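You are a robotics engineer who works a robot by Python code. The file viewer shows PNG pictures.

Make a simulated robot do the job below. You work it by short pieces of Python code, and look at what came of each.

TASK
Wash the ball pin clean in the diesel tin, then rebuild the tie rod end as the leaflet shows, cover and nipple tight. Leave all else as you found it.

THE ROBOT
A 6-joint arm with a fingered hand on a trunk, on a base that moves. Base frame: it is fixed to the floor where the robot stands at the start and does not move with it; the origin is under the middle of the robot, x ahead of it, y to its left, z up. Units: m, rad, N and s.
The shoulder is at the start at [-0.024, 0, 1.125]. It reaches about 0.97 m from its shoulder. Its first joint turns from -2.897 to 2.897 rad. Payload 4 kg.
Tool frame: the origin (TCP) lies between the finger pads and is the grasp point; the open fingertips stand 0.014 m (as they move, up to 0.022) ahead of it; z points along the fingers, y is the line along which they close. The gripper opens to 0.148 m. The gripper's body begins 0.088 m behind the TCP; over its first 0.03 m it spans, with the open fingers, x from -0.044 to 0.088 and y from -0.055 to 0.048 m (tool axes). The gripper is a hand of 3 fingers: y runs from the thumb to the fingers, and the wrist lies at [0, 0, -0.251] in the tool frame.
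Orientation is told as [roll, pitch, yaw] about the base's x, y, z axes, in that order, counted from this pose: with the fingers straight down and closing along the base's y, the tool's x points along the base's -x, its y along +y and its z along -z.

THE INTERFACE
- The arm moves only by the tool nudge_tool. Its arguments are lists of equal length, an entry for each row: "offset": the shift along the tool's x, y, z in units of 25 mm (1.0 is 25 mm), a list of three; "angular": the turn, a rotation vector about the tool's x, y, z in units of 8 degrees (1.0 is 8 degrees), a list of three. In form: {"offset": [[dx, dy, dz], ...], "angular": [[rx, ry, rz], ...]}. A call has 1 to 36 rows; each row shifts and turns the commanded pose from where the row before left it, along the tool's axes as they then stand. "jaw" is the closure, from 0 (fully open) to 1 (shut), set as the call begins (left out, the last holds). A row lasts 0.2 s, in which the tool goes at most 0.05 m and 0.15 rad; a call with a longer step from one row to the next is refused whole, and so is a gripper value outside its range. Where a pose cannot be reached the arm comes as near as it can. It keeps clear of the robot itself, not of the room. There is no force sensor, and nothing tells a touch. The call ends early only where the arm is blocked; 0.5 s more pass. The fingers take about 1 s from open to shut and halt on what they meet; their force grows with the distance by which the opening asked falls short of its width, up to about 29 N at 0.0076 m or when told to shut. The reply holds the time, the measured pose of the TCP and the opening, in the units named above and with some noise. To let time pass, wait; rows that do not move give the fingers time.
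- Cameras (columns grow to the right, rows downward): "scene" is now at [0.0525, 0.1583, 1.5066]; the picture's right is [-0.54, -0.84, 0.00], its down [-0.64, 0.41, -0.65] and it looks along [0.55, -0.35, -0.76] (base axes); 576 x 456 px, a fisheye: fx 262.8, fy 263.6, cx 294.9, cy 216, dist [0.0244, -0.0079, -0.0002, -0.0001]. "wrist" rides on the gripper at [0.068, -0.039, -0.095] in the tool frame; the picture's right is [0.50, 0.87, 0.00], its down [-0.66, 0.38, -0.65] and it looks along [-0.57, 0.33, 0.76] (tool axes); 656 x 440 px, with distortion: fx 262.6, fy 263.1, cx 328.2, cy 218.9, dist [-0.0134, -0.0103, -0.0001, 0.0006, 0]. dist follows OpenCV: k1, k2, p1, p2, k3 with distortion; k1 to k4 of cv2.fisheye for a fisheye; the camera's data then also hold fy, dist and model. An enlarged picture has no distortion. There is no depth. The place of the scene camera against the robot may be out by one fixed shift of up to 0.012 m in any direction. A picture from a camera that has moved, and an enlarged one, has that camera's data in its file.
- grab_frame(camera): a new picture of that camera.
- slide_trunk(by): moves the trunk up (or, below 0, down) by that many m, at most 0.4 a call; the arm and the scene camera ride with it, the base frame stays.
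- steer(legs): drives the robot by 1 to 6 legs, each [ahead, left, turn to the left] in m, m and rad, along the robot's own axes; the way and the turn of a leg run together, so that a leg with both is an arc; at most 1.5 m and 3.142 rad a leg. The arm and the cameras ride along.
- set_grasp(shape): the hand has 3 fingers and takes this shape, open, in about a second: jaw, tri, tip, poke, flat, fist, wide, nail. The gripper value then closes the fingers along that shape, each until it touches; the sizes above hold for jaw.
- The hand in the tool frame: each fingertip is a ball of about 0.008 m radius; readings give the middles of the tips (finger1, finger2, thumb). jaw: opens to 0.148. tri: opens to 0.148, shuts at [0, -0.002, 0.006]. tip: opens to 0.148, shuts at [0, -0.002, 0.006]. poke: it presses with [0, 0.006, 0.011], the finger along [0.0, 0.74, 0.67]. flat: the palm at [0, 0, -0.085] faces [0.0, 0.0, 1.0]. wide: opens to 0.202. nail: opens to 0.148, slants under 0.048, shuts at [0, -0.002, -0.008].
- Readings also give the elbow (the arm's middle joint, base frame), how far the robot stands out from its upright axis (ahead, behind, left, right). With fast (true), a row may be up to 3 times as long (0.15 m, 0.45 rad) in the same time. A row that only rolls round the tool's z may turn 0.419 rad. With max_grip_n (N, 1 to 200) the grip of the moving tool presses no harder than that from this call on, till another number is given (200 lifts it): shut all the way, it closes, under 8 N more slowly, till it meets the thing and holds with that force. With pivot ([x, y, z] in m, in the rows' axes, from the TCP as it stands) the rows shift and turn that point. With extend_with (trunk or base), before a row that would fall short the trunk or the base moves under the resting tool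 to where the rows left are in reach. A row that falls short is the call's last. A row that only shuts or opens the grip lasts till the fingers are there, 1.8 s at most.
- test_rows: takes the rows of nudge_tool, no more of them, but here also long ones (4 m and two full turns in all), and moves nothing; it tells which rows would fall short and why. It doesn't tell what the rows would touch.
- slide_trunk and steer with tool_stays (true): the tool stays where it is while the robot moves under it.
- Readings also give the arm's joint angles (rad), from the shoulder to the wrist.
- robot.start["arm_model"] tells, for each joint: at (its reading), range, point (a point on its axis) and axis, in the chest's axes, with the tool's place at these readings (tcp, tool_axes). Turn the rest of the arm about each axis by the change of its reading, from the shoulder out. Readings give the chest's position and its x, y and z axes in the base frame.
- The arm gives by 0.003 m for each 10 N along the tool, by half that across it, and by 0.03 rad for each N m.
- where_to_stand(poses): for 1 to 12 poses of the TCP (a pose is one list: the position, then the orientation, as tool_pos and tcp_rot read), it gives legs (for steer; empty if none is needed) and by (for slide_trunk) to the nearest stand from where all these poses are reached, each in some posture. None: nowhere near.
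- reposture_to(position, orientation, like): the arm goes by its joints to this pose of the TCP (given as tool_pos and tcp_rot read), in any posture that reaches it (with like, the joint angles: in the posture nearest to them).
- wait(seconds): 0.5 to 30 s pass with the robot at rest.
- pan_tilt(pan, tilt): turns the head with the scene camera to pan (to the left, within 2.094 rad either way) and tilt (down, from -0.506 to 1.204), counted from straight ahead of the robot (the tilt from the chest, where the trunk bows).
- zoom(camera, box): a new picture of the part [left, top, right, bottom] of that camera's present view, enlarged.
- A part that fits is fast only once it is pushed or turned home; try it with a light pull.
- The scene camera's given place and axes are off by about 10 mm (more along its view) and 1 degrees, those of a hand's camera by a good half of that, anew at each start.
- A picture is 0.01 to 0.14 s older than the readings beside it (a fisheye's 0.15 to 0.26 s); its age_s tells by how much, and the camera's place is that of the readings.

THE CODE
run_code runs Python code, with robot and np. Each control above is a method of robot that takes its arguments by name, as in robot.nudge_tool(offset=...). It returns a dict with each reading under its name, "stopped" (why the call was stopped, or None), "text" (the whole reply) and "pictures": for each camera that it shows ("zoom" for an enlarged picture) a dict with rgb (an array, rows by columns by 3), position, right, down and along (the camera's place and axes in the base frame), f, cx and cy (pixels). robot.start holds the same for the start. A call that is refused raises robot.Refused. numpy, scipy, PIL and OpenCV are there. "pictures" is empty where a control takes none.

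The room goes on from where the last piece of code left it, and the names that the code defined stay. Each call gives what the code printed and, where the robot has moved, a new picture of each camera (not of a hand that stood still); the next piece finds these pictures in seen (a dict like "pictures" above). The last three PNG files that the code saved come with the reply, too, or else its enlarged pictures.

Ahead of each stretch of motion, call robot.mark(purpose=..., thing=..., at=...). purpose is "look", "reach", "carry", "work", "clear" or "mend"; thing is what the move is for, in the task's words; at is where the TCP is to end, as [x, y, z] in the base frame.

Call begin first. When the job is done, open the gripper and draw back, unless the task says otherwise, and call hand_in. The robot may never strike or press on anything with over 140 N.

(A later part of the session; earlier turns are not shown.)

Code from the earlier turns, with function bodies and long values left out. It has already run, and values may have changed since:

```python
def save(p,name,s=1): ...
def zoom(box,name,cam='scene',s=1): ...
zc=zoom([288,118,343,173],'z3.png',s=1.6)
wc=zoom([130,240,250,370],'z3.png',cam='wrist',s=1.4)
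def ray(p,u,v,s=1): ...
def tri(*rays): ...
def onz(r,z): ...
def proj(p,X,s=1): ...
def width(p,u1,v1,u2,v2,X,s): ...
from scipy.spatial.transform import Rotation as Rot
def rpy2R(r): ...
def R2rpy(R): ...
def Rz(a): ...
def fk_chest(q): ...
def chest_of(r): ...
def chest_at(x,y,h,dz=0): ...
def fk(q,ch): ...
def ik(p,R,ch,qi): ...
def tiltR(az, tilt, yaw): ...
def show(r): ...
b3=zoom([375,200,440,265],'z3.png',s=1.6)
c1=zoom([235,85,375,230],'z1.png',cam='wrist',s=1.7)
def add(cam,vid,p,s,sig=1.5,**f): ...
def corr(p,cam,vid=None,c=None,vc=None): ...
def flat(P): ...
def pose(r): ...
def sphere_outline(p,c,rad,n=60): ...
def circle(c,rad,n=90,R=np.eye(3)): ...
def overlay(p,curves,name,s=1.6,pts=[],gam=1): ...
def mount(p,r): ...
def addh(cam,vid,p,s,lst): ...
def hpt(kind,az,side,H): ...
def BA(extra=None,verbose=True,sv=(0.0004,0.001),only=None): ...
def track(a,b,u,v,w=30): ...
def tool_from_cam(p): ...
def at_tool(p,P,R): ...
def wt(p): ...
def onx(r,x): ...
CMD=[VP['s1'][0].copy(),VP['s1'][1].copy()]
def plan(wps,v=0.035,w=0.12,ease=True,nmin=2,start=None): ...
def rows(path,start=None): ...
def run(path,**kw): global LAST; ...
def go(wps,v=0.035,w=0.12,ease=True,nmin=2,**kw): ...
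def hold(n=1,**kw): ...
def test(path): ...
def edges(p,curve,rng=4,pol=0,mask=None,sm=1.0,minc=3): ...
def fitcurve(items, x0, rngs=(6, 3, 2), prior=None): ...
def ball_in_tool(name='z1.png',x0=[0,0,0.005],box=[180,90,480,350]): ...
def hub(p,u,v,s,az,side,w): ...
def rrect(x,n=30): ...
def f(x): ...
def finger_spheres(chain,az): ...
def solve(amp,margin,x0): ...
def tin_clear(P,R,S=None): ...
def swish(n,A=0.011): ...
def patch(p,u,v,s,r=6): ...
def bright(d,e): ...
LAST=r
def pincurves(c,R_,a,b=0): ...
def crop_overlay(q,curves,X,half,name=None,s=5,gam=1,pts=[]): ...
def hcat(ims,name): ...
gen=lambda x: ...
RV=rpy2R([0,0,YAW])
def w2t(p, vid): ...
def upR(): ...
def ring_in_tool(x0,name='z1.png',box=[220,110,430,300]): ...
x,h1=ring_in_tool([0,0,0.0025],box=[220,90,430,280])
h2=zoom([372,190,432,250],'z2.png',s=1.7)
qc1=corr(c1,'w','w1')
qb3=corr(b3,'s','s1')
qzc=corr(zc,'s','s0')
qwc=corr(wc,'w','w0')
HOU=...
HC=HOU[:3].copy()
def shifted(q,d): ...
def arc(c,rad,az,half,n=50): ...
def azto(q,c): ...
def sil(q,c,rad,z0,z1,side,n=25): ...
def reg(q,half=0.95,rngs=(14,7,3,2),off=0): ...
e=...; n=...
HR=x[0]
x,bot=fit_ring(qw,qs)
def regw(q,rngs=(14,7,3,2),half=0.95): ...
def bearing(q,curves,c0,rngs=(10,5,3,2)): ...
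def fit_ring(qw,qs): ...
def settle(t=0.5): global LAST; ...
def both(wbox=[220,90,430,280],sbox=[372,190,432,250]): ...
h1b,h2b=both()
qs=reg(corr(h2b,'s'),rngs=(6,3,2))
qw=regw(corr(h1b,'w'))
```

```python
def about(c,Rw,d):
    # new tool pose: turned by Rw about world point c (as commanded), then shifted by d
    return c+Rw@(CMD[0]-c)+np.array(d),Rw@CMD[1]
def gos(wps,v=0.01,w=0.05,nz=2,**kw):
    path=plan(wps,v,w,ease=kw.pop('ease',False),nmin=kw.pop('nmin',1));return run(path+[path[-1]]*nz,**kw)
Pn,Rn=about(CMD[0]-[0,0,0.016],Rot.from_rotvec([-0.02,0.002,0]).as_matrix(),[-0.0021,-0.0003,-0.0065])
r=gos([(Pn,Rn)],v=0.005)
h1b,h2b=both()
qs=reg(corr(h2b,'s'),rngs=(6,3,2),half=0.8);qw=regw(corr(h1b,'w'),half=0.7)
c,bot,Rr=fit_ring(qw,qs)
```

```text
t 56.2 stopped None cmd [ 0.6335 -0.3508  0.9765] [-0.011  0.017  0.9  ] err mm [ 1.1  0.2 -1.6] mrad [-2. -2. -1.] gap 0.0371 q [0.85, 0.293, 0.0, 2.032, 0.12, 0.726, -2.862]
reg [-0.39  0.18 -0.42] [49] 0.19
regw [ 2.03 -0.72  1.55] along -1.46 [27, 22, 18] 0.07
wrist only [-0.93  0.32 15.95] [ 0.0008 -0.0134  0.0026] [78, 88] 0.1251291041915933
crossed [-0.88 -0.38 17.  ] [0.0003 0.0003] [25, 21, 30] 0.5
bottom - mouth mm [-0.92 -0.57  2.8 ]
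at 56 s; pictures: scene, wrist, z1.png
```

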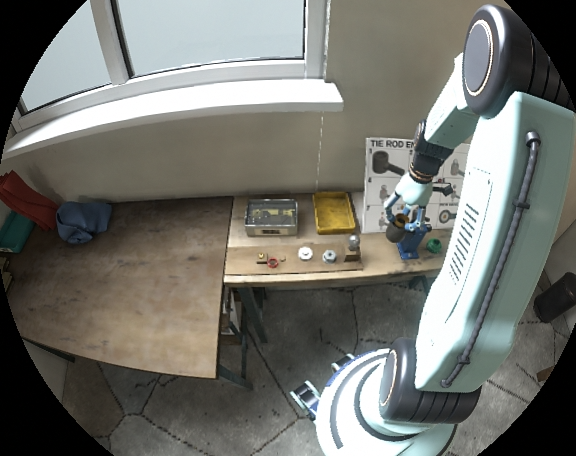

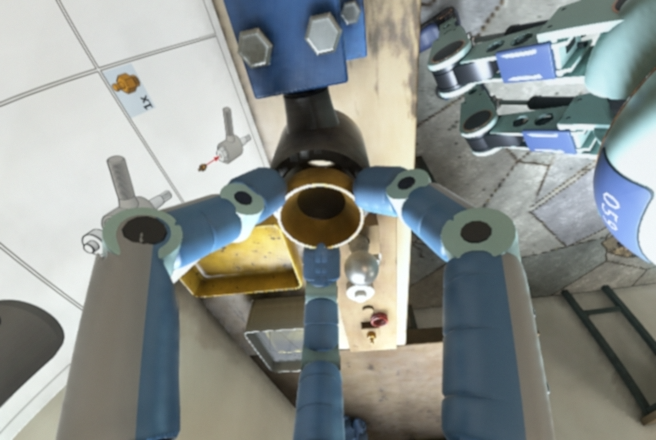

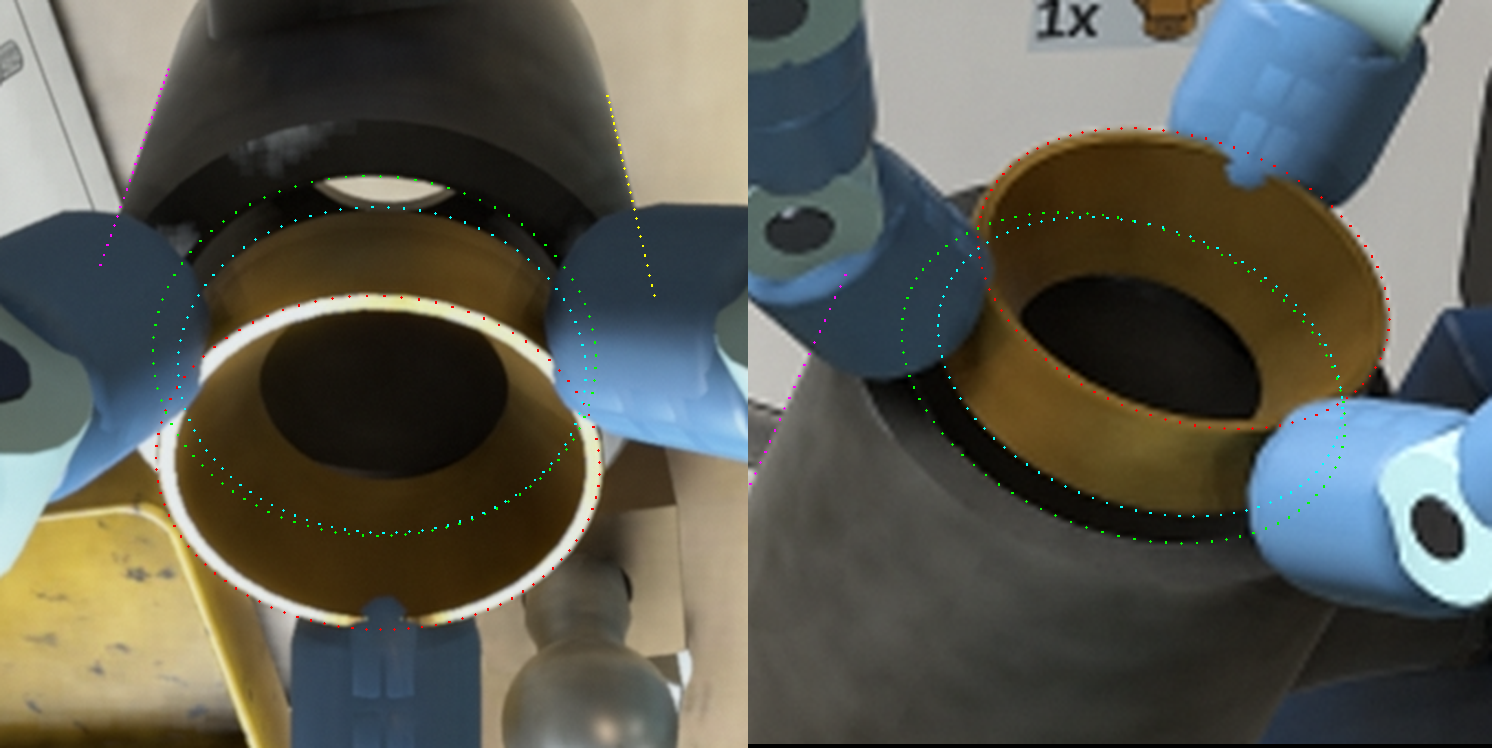

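```python
Pn,Rn=about(CMD[0]-[0,0,0.016],Rot.from_rotvec([0.006,0,0]).as_matrix(),[0.0007,0.0002,-0.0045])
r=gos([(Pn,Rn)],v=0.003);print(r['fingertips'])
h1b,h2b=both()
qs=corr(h2b,'s');qs=shifted(qs,np.array([0.0004,-0.0002,0.0004]));qw=regw(corr(h1b,'w'),half=0.6)
c,bot,Rr=fit_ring(qw,qs)
```

```text
t 57.1 stopped None cmd [ 0.6342 -0.3507  0.972 ] [-0.007  0.012  0.9  ] err mm [2.4 0.8 0.9] mrad [ 2. -3.  2.] gap 0.0371 q [0.855, 0.302, 0.0, 2.032, 0.134, 0.721, -2.878]
[[0.0217, 0.013, 0.0052], [-0.0234, 0.0133, 0.0066], [0.0, -0.0261, 0.0061]]
regw [-0.06 -0.39  1.5 ] along -1.44 [26, 19, 16] 0.05
wrist only [-0.51  0.35 12.44] [ 0.0008 -0.0057  0.004 ] [77, 88] 0.13081123061331443
crossed [-0.67 -0.14 12.93] [0.0001 0.0001] [22, 22, 30] 0.59
bottom - mouth mm [-0.72 -0.22 -1.27]
at 57 s; pictures: scene, wrist, z1.png
```

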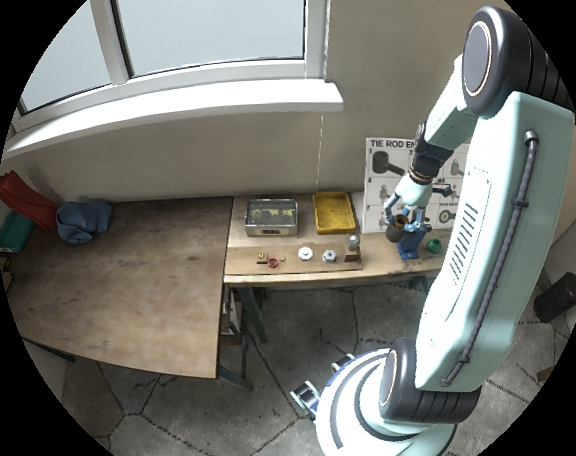

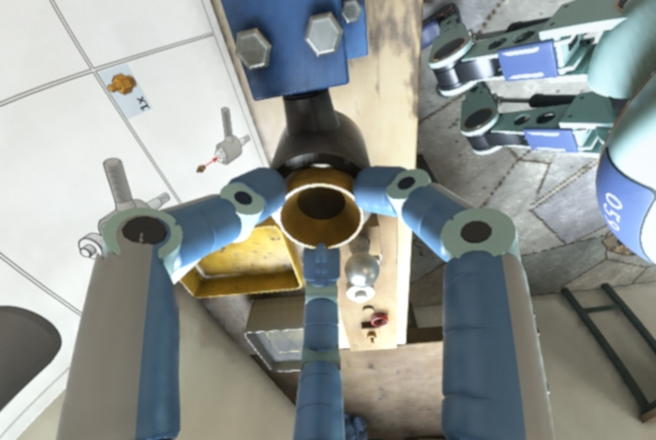

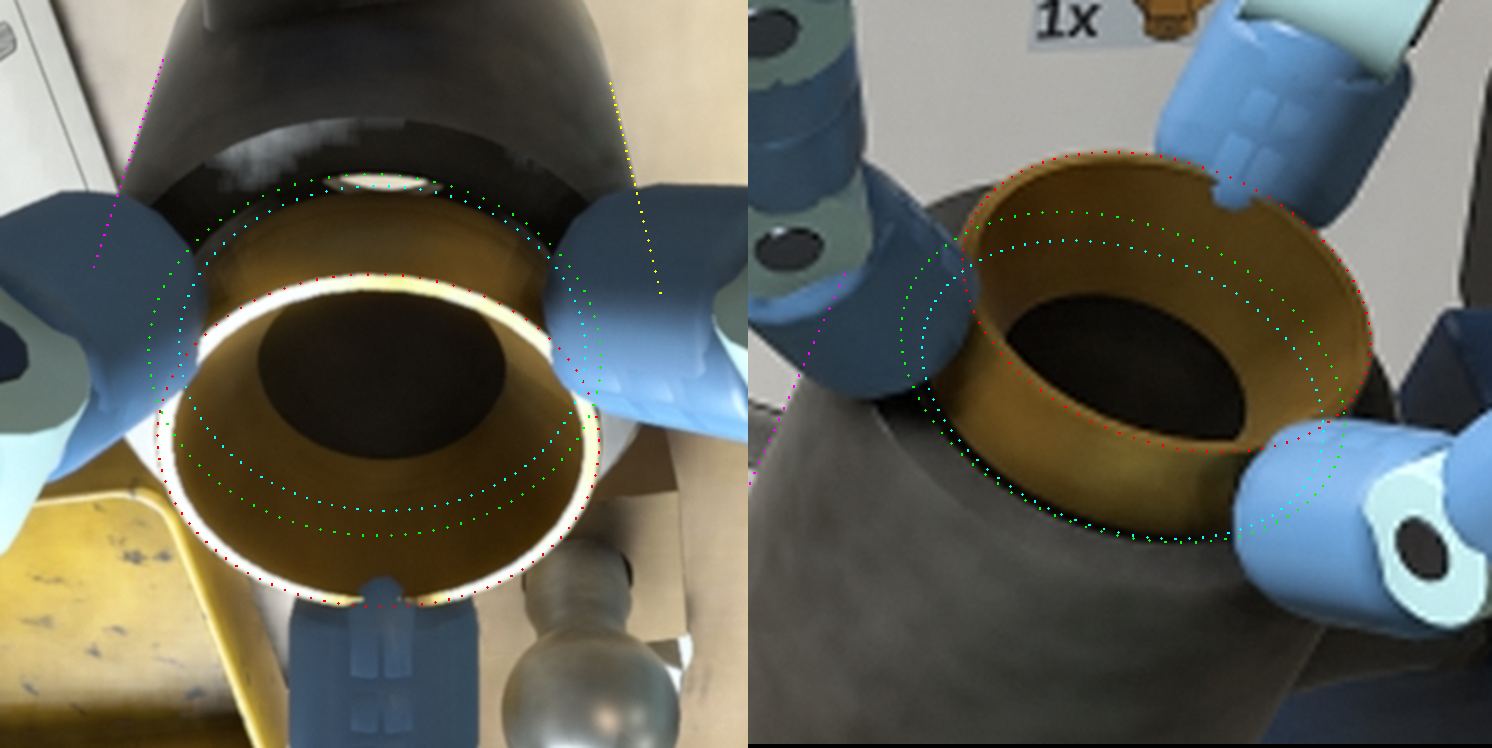

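```python
r=gos([(CMD[0]+[0.0005,0,-0.0003],None)],nz=1)
robot.mark(purpose='clear',thing='bearing ring',at=CMD[0].tolist())
r=hold(1,jaw=0.64);settle();print(r['fingertips'])
h1b,h2b=both(wbox=[240,110,410,270])
overlay(h1b,[],'z1.png',s=1.6,gam=0.55);overlay(h2b,[],'z2.png',s=1.5,gam=0.7)
```

```text
t 57.6 stopped None cmd [ 0.6347 -0.3507  0.9717] [-0.007  0.012  0.9  ] err mm [ 1.1 -1.2 -0.1] mrad [ 2. -3.  2.] gap 0.0371 q [0.853, 0.305, 0.0, 2.028, 0.134, 0.721, -2.878]
t 58.6 stopped None cmd [ 0.6347 -0.3507  0.9717] [-0.007  0.012  0.9  ] err mm [ 1.2 -1.3 -0.3] mrad [ 2. -3.  2.] gap 0.0542 q [0.853, 0.305, 0.0, 2.03, 0.134, 0.719, -2.876]
settled err mm [ 1.2 -1.2 -0.2] gap 0.0537
[[0.0295, 0.017, 0.0059], [-0.0295, 0.0175, 0.0063], [-0.0001, -0.035, 0.0068]]
at 59 s; pictures: scene, wrist, z1.png, z2.png
```

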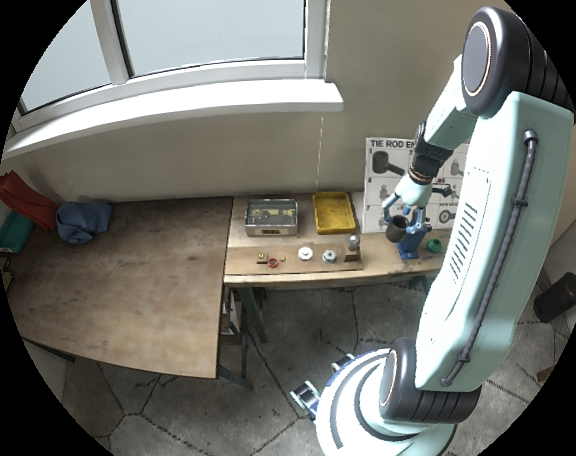

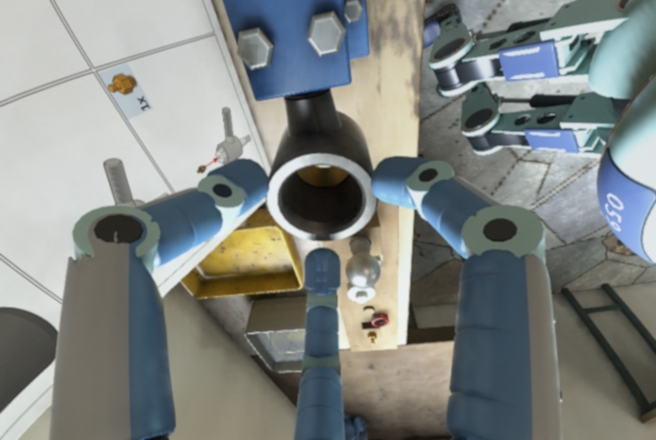

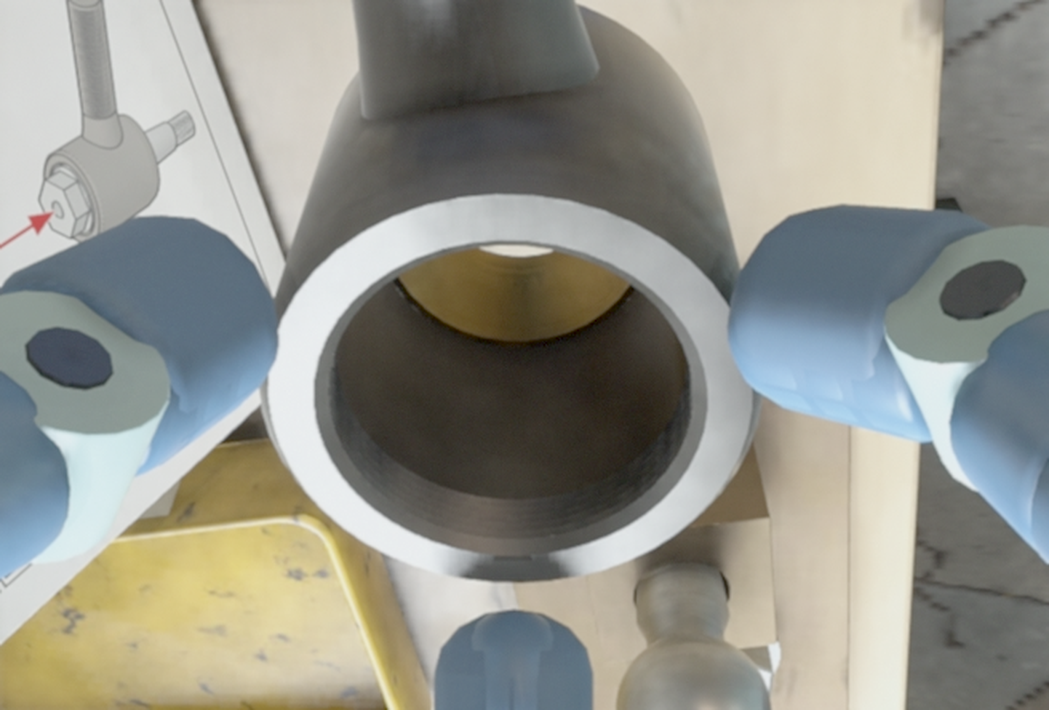

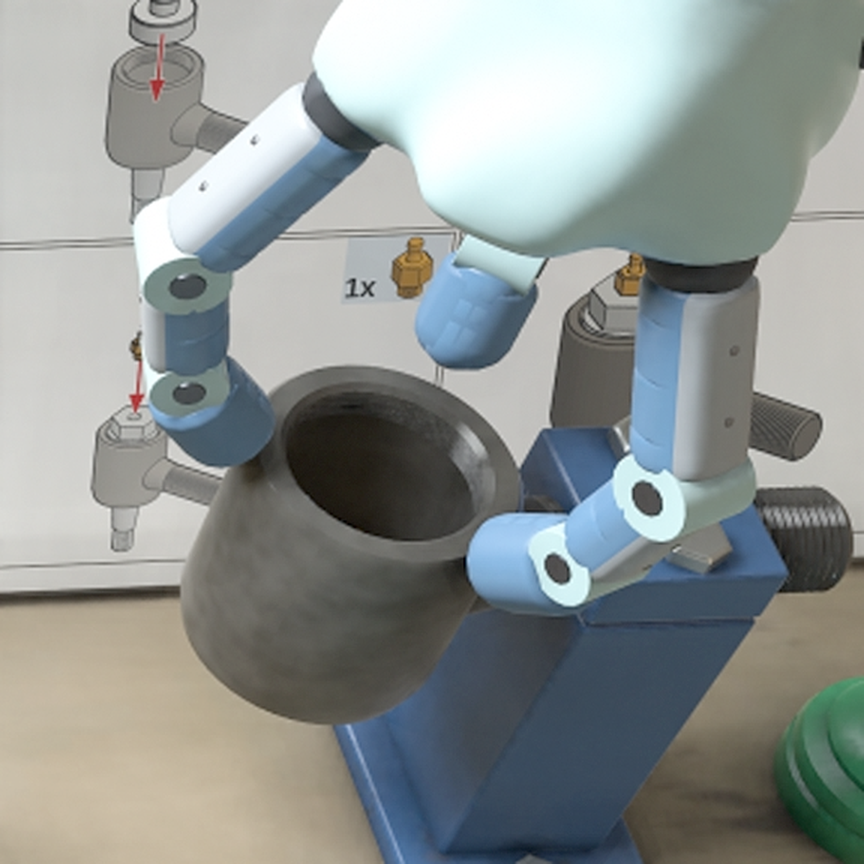

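```python
def regfull(q,pol=True):
    x,n,e=fitcurve([(q,lambda x:circle(HC+x,HOU[3]),-1,None),(q,lambda x:circle(HC+x,HOU[4]),1,None)],np.zeros(3),rngs=(20,10,4,2),prior=lambda x:x/0.005)
    print('regfull',(x*1000).round(2),n,round(e,2));return shifted(q,-x)
qw=regfull(corr(h1b,'w'));az=azto(qw,HC)+np.pi
def depth_of(q,u,v,s,rad):
    o,d=ray(q,u,v,s);a=d[:2]@d[:2];b=2*(o[:2]-HC[:2])@d[:2];c=(o[:2]-HC[:2])@(o[:2]-HC[:2])-rad**2
    t=(-b+np.sqrt(b*b-4*a*c))/(2*a);return HC[2]-(o+t*d)[2]
print('ring top depth',depth_of(qw,516,342,1.6,0.019),depth_of(qw,440,326,1.6,0.019),depth_of(qw,600,319,1.6,0.019),'ring hole',depth_of(qw,516,257,1.6,0.0127))
q0_=regw(corr(h1,'w'))
overlay(q0_,[circle(HC-[0,0,d],rr) for d,rr in((0.05,0.0207),(0.05,0.0135),(0.056,0.0135))],'z2.png',s=1.8,gam=0.4)
overlay(qw,[circle(HC,HOU[4]),circle(HC-[0,0,0.0016],0.0207),circle(HC-[0,0,0.036],0.019),circle(HC-[0,0,0.050],0.0127)],'z1.png',s=1.8,gam=0.5)
```

```text
regfull [ 0.65 -0.41  0.54] [72, 85] 0.3
ring top depth 0.043101640585517575 0.04140614776257456 0.04252119390165443 ring hole 0.057773634818371056
regw [ 0.33 -0.6   1.  ] along -1.13 [35, 23, 24] 0.11
at 59 s; pictures: z2.png, z1.png
```

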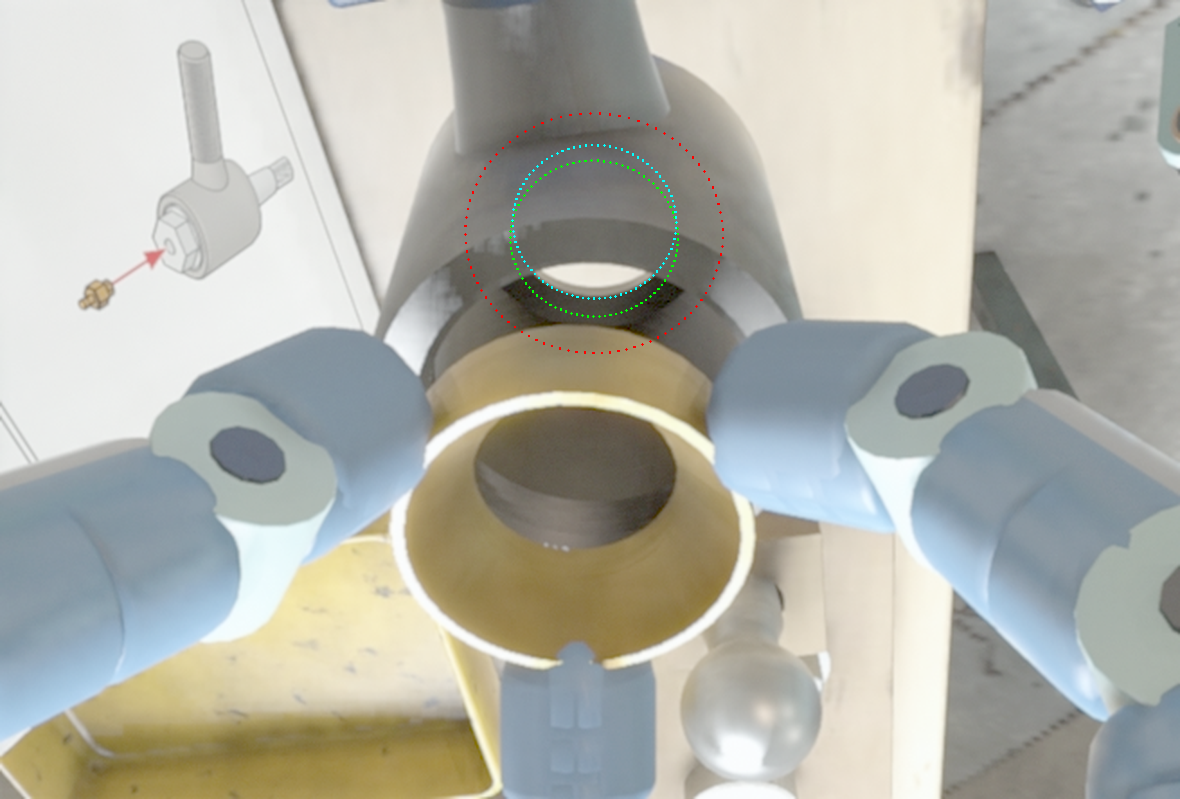

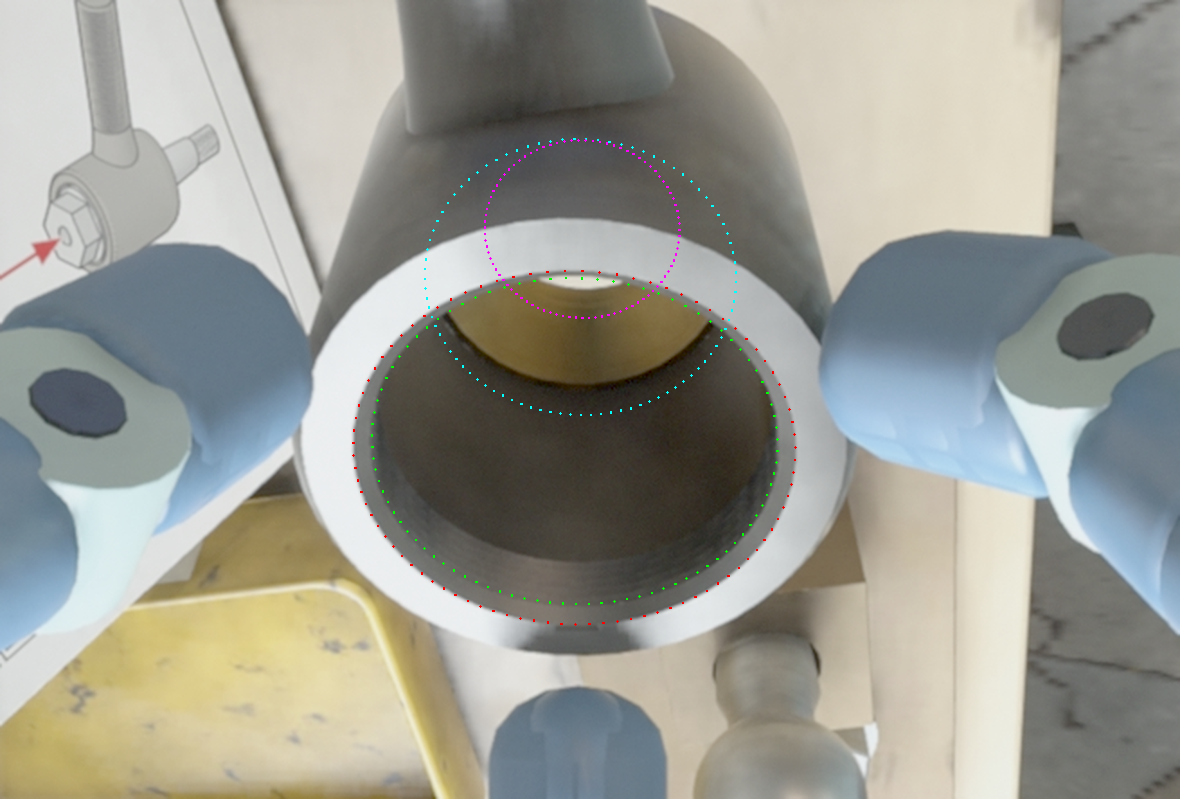

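```python
h3=robot.zoom(camera='scene',box=[322,215,382,275])['pictures']['zoom'];q3=corr(h3,'s')
h4=robot.zoom(camera='wrist',box=[300,200,440,340])['pictures']['zoom'];q4=shifted(corr(h4,'w'),qw['position']-corr(h1b,'w')['position'])
x,n,e=fitcurve([(q3,lambda x:sphere_outline(q3,x,0.0168),0,None),(q4,lambda x:sphere_outline(q4,x,0.0168),0,None)],[0.616,-0.2255,0.9031],rngs=(10,5,2),prior=lambda x:(x[2]-0.9031)/0.0005);print(x,n,e)
BALL=x
hcat([crop_overlay(q3,[sphere_outline(q3,x,0.0168)],x,100,s=3),crop_overlay(q4,[sphere_outline(q4,x,0.0168)],x,100,s=3)],'z1.png')
```

```text
[ 0.6169 -0.2241  0.9027] [56, 49] 0.4092607782672356
at 59 s; pictures: z1.png
```

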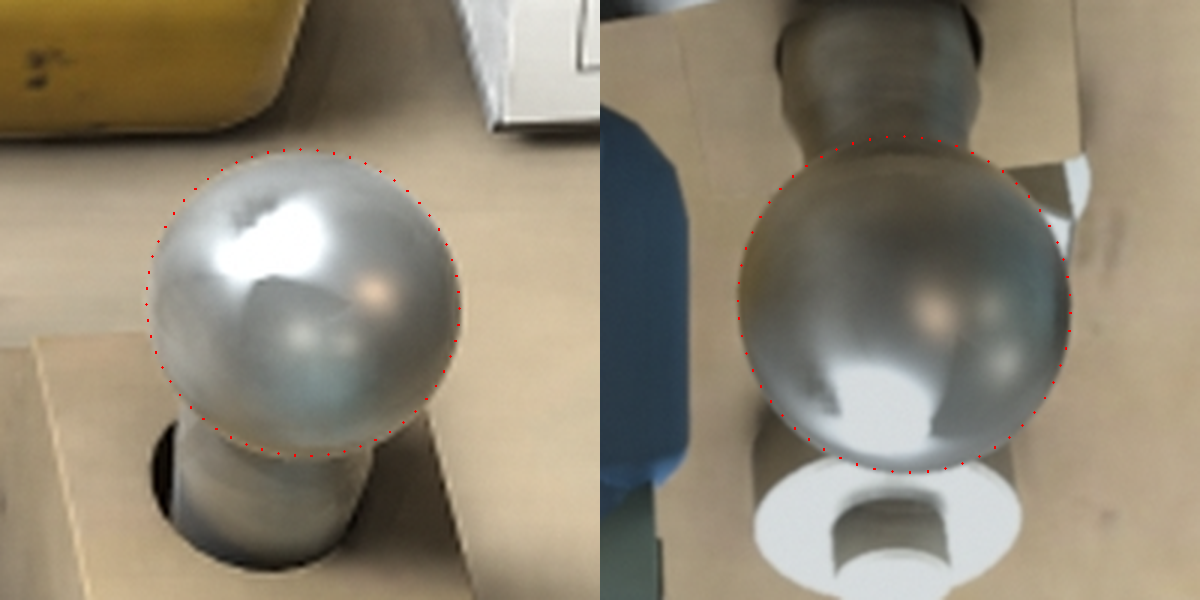

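```python
G=BALL+[0,0,0.0048]
robot.mark(purpose='reach',thing='ball pin',at=G.tolist())
path=plan([([0.634,-0.345,0.992],RV),([0.621,-0.255,0.985],RV),(G+[0,0,0.035],RV),(G,RV)],v=0.028)
r=run(path+[path[-1]]);print(r['fingertips'])
xb,k1=ball_in_tool('z1.png',box=[220,110,430,300])
k2=zoom([325,205,385,265],'z2.png',s=1.5)
```

```text
t 61.5 stopped None cmd [ 0.6169 -0.2241  0.9075] [0.  0.  0.9] err mm [1.6 0.3 0.1] mrad [-3. -1.  2.] gap 0.0537 q [0.545, 0.347, 0.0, 2.18, 0.134, 0.503, -2.585]
[[0.0305, 0.0183, 0.0063], [-0.0295, 0.0175, 0.0063], [-0.0001, -0.035, 0.0068]]
ball in tool [ 0.0009 -0.0004  0.0051  0.0168] [52] 0.16108941311913266
at 61 s; pictures: scene, wrist, z1.png, z2.png
```

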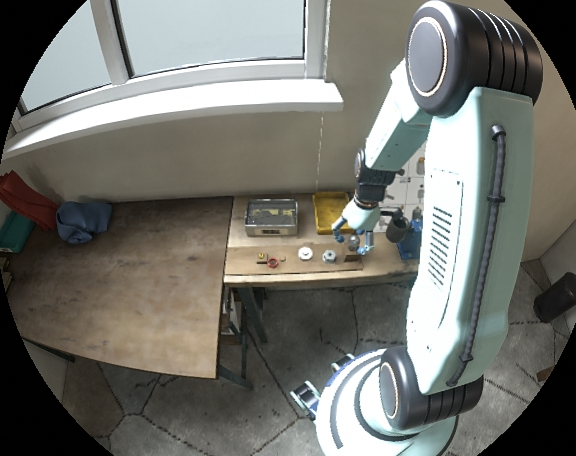

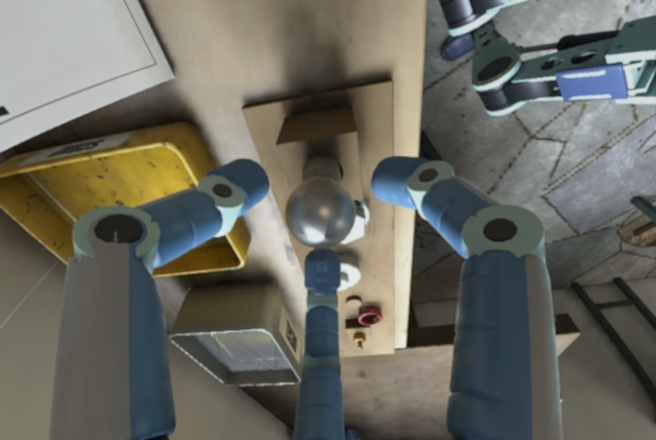

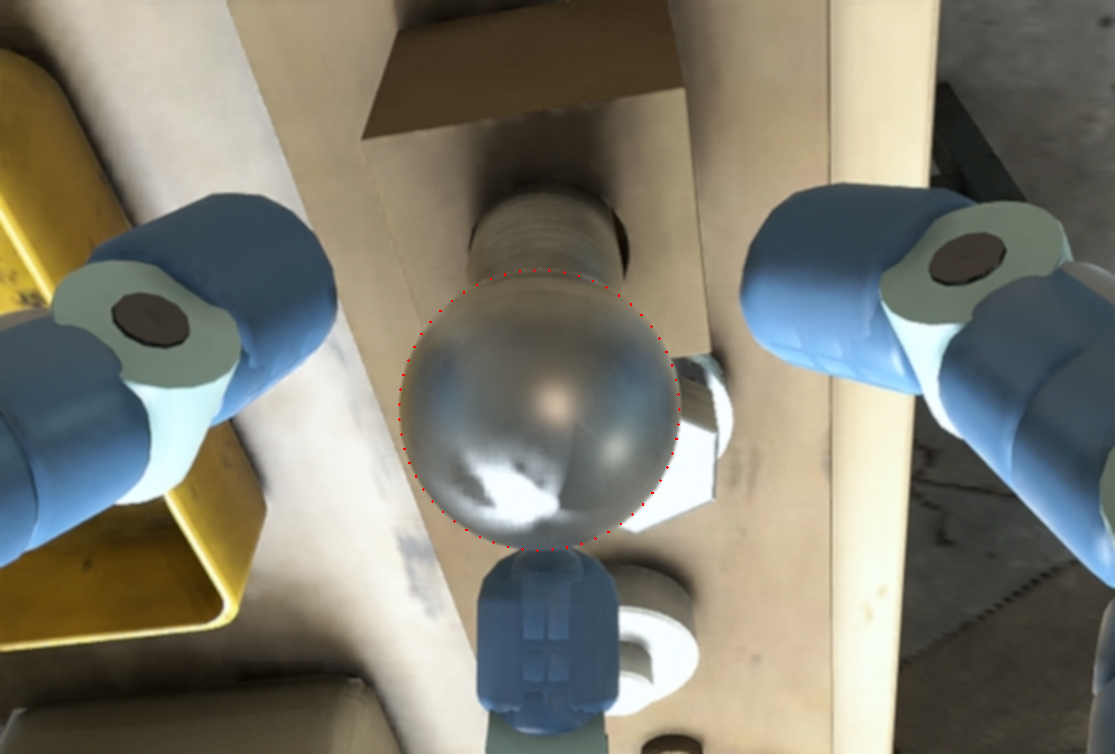

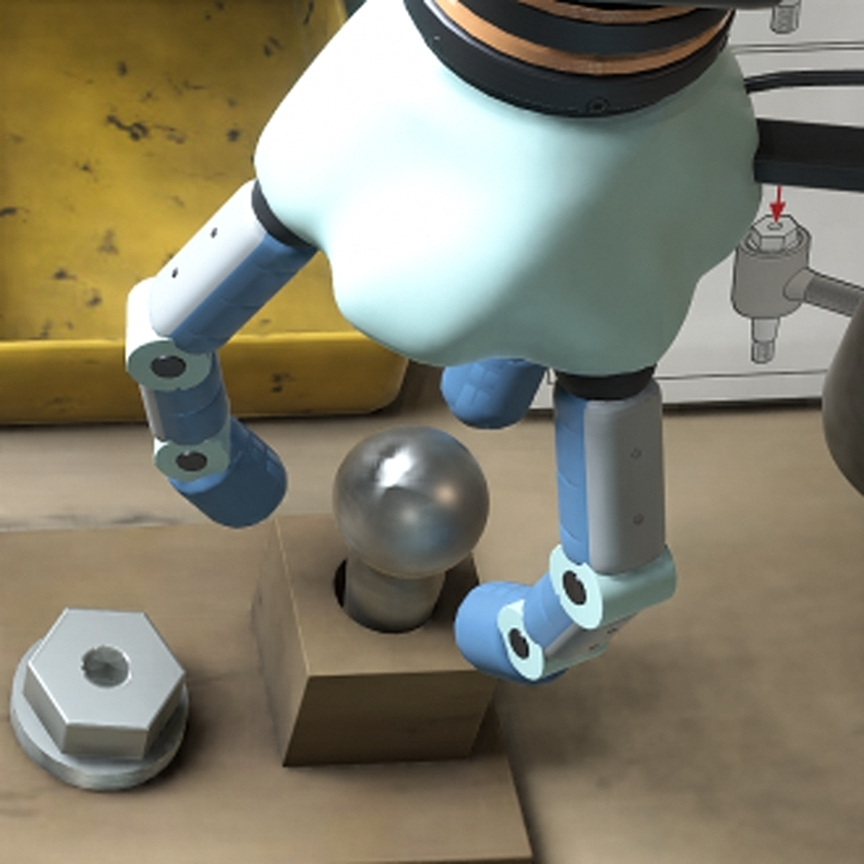

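```python
r=hold(1,jaw=1.0,max_grip_n=14);print(r['fingertips'])
assert 0.026<r['finger_gap']<0.035
robot.mark(purpose='carry',thing='ball pin',at=[HC[0],HC[1],0.973])
path=plan([(G+[0,0,0.055],RV),([0.620,-0.245,1.025],RV),([0.628,-0.30,1.056],RV),([HC[0]-0.0005,HC[1],1.045],RV)],v=0.03)
r=run(path+[path[-1]]*2);print(r['fingertips'])
xb,k1=ball_in_tool('z1.png',box=[220,60,430,280])
k2=zoom([372,175,442,245],'z2.png',s=1.7)
```

```text
t 62.8 stopped None cmd [ 0.6169 -0.2241  0.9075] [0.  0.  0.9] err mm [1.7 0.2 0.2] mrad [-3. -3.  2.] gap 0.0309 q [0.545, 0.347, 0.0, 2.182, 0.134, 0.503, -2.585]
[[0.0192, 0.0112, 0.0053], [-0.0195, 0.0126, 0.0048], [-0.0007, -0.0223, 0.005]]
t 65.4 stopped None cmd [ 0.6348 -0.3508  1.045 ] [0.  0.  0.9] err mm [ 1.3 -2.  -1.2] mrad [-3. -2.  2.] gap 0.0306 q [0.881, 0.19, 0.0, 1.948, 0.126, 0.92, -2.88]
[[0.0192, 0.0112, 0.0053], [-0.0195, 0.0126, 0.0048], [0.0003, -0.0215, 0.005]]
ball in tool [-0.0005  0.0008  0.0046  0.0168] [44] 0.2326119746580578
at 65 s; pictures: scene, wrist, z1.png, z2.png
```

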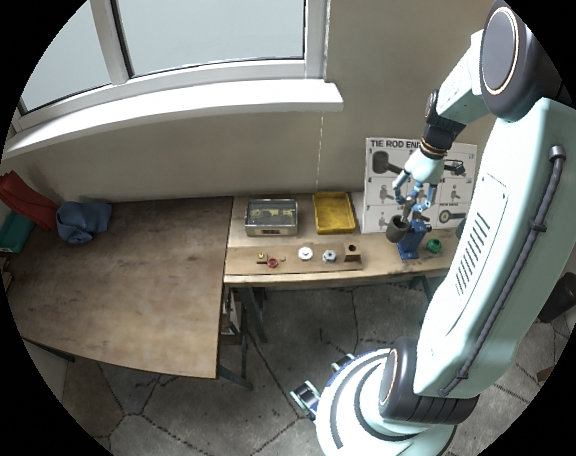

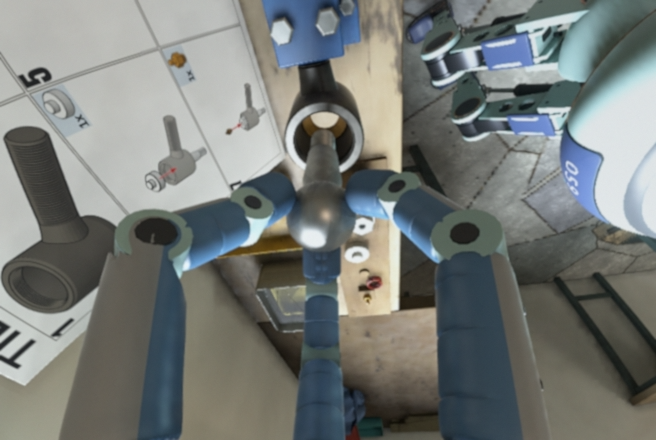

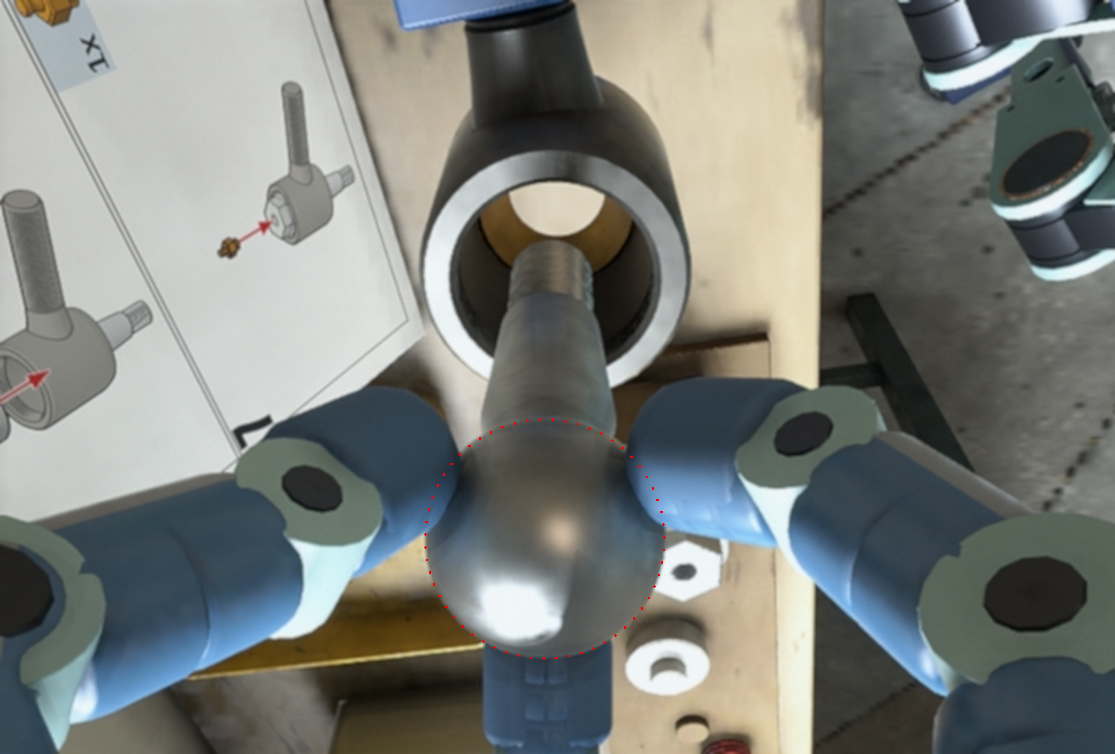

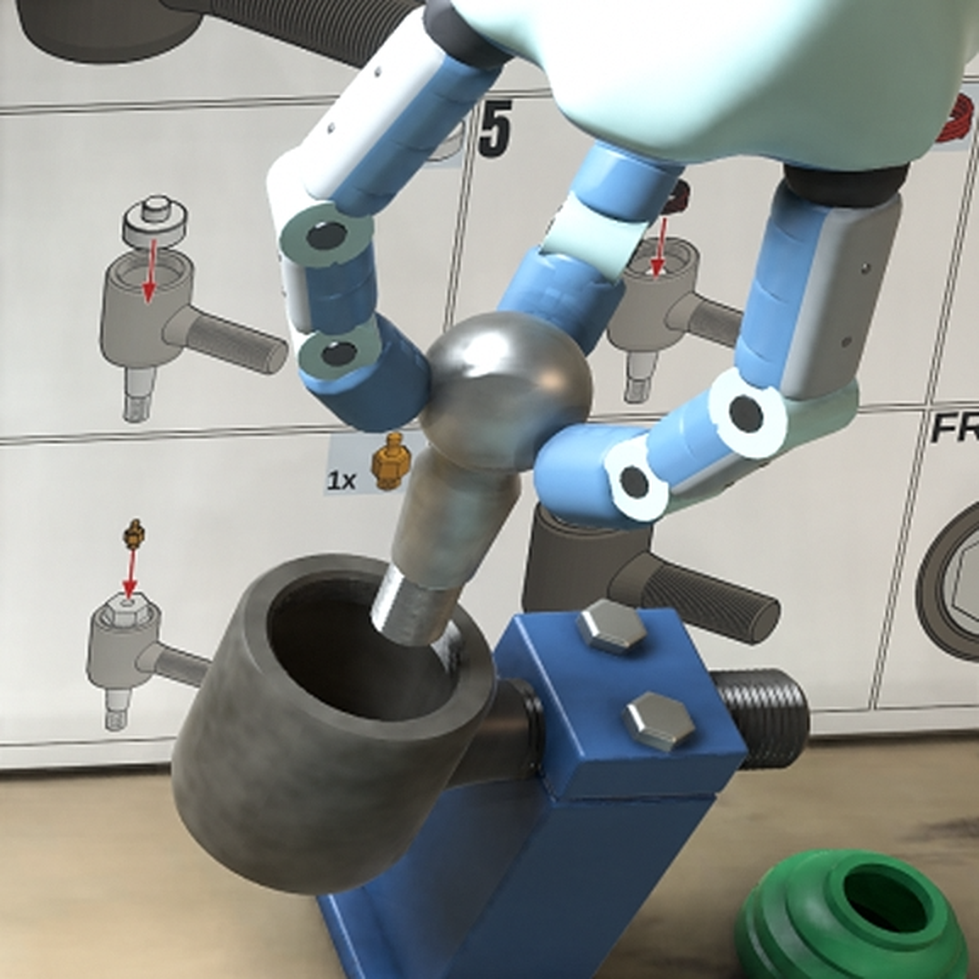

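```python
def regs(q,full=False):
    u=HC-q['position'];u/=np.linalg.norm(u);az=azto(q,HC)
    x,n,e=fitcurve([(q,lambda x:arc(HC+x,HOU[4],az-(0.4 if full else 0),1.6 if full else 0.8),0,None),(q,lambda x:sil(q,HC+x,HR,0.905+x[2],0.945+x[2],-1),0,None)],np.zeros(3),rngs=(5,3,2),prior=lambda x:np.r_[x@u/0.0001,x/0.01])
    print('regs',(x*1000).round(2),n,round(e,2));return shifted(q,-x)
qs=regs(corr(k2,'s'),True)
q=corr(k1,'w');az=azto(q,HC)
x,n,e=fitcurve([(q,lambda x:arc(HC+x,HOU[3],az,2.4),-1,None),(q,lambda x:arc(HC+x,HOU[4],az,2.3),1,None)],np.zeros(3),rngs=(14,7,3,2),prior=lambda x:x/0.005);print(x,n,e);qw=shifted(q,-x)
b0=CMD[0]-[0,0,0.0046]
rw,n,e=bearing(qw,[(lambda c:sphere_outline(qw,c,0.0168),0)],b0,rngs=(14,7,3,2));rs,n2,e2_=bearing(qs,[(lambda c:sphere_outline(qs,c,0.0168),0)],b0)
bc,res=tri(rw,rs);print('ball',(bc-HC)*1000,res)
e0=bc+[0,-0.003,-0.074]
rw,n,e=bearing(qw,[(lambda c:arc(c,0.008,azto(qw,HC),1.6),0)],e0,rngs=(12,6,3));rs,n2,e2_=bearing(qs,[(lambda c:arc(c,0.008,azto(qs,HC),1.6),0)],e0,rngs=(12,6,3))
ec,res=tri(rw,rs);print('end',(ec-HC)*1000,res)
cur=lambda q:[sphere_outline(q,bc,0.0168),circle(ec,0.008,30),circle(HC,HOU[4])]
hcat([crop_overlay(qw,cur(qw),(bc+HC)/2,180,s=2),crop_overlay(qs,cur(qs),(bc+HC)/2,160,s=2.2)],'z1.png')
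```

```text
regs [-0.42  0.14 -0.42] [48, 24] 0.13
[ 0.0008 -0.0013  0.0008] [50, 49] 0.12687186046987145
ball [ 0.0007 -0.9102 82.2131] [0.0003440918587113203, 0.0003440918587112878]
end [-0.2865 -5.9316  8.9793] [5.6274644731353616e-05, 5.6274644731439315e-05]
at 65 s; pictures: z1.png
```

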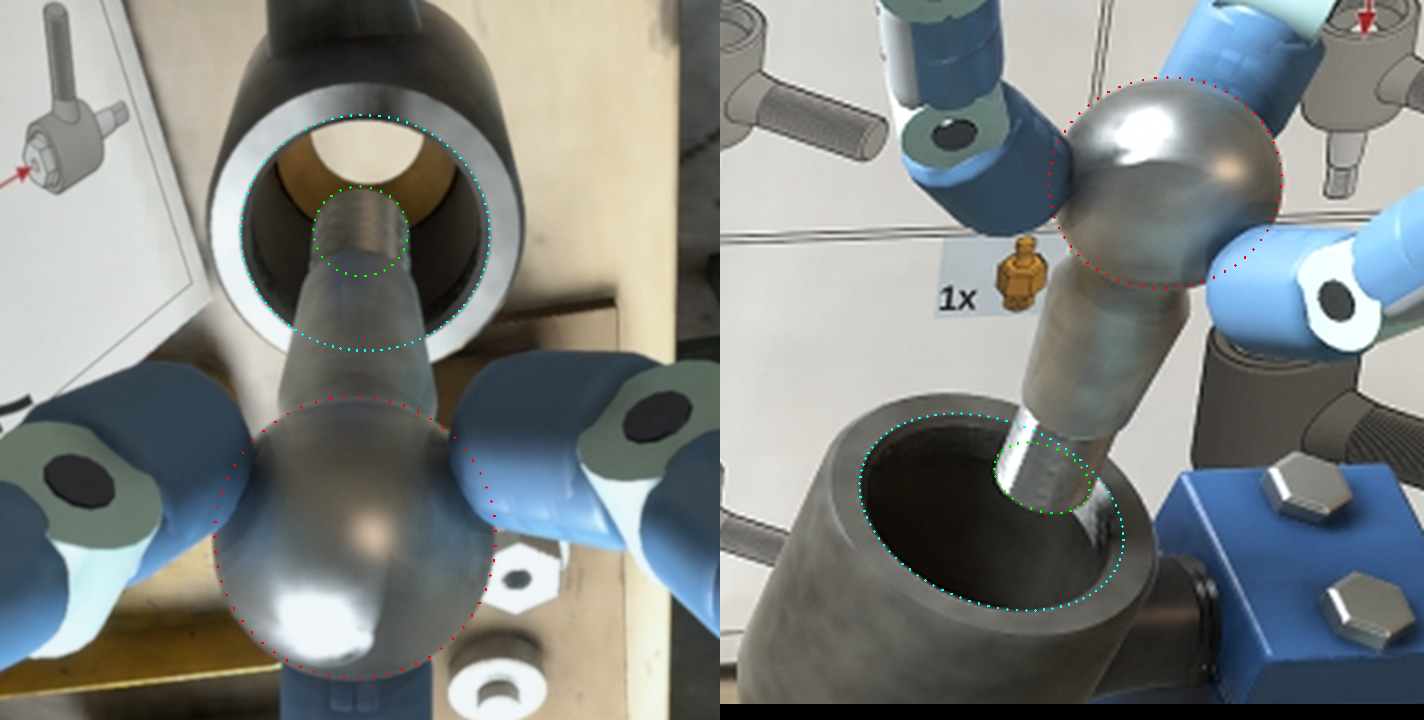

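```python
Rw=Rot.from_rotvec([0.066,-0.003,0]).as_matrix()
P1,R1_=about(CMD[0]-[0,0,0.0046],Rw,[0,0.0004,-0.02]);P2=P1+[0,0,-0.0518]
path=plan([(P1,R1_),(P2,R1_)],v=0.014,w=0.04)
r=run(path+[path[-1]]*2);print(r['fingertips'])
xb,k1=ball_in_tool('z1.png',box=[220,110,430,300])
k2=zoom([372,195,432,255],'z2.png',s=1.5)
qs=shifted(corr(k2,'s'),np.array([0.0004,-0.0002,0.0004]));qw=regw(corr(k1,'w'),half=0.6)
b0=CMD[0]-[0,0,0.0046]
rw,n,e=bearing(qw,[(lambda c:sphere_outline(qw,c,0.0168),0)],b0,rngs=(14,7,3,2));rs,n2,e2_=bearing(qs,[(lambda c:sphere_outline(qs,c,0.0168),0)],b0)
bc,res=tri(rw,rs);print('ball',(bc-HC)*1000,res)
```

```text
t 67.5 stopped None cmd [ 0.6348 -0.3507  0.9732] [ 0.039 -0.054  0.899] err mm [ 0.8  0.3 -0.4] mrad [-3.  2.  1.] gap 0.0308 q [0.894, 0.318, 0.0, 2.011, 0.236, 0.763, -2.991]
[[0.0192, 0.0112, 0.0053], [-0.0195, 0.0126, 0.0048], [0.0003, -0.0215, 0.005]]
ball in tool [0.0007 0.0002 0.0036 0.0168] [43] 0.2312097781564254
regw [-0.33 -0.51  1.45] along -1.47 [43, 24, 22] 0.1
ball [ 0.7643  2.0906 10.7466] [2.309299262468117e-06, 2.3092992624472018e-06]
at 68 s; pictures: scene, wrist, z1.png, z2.png
```

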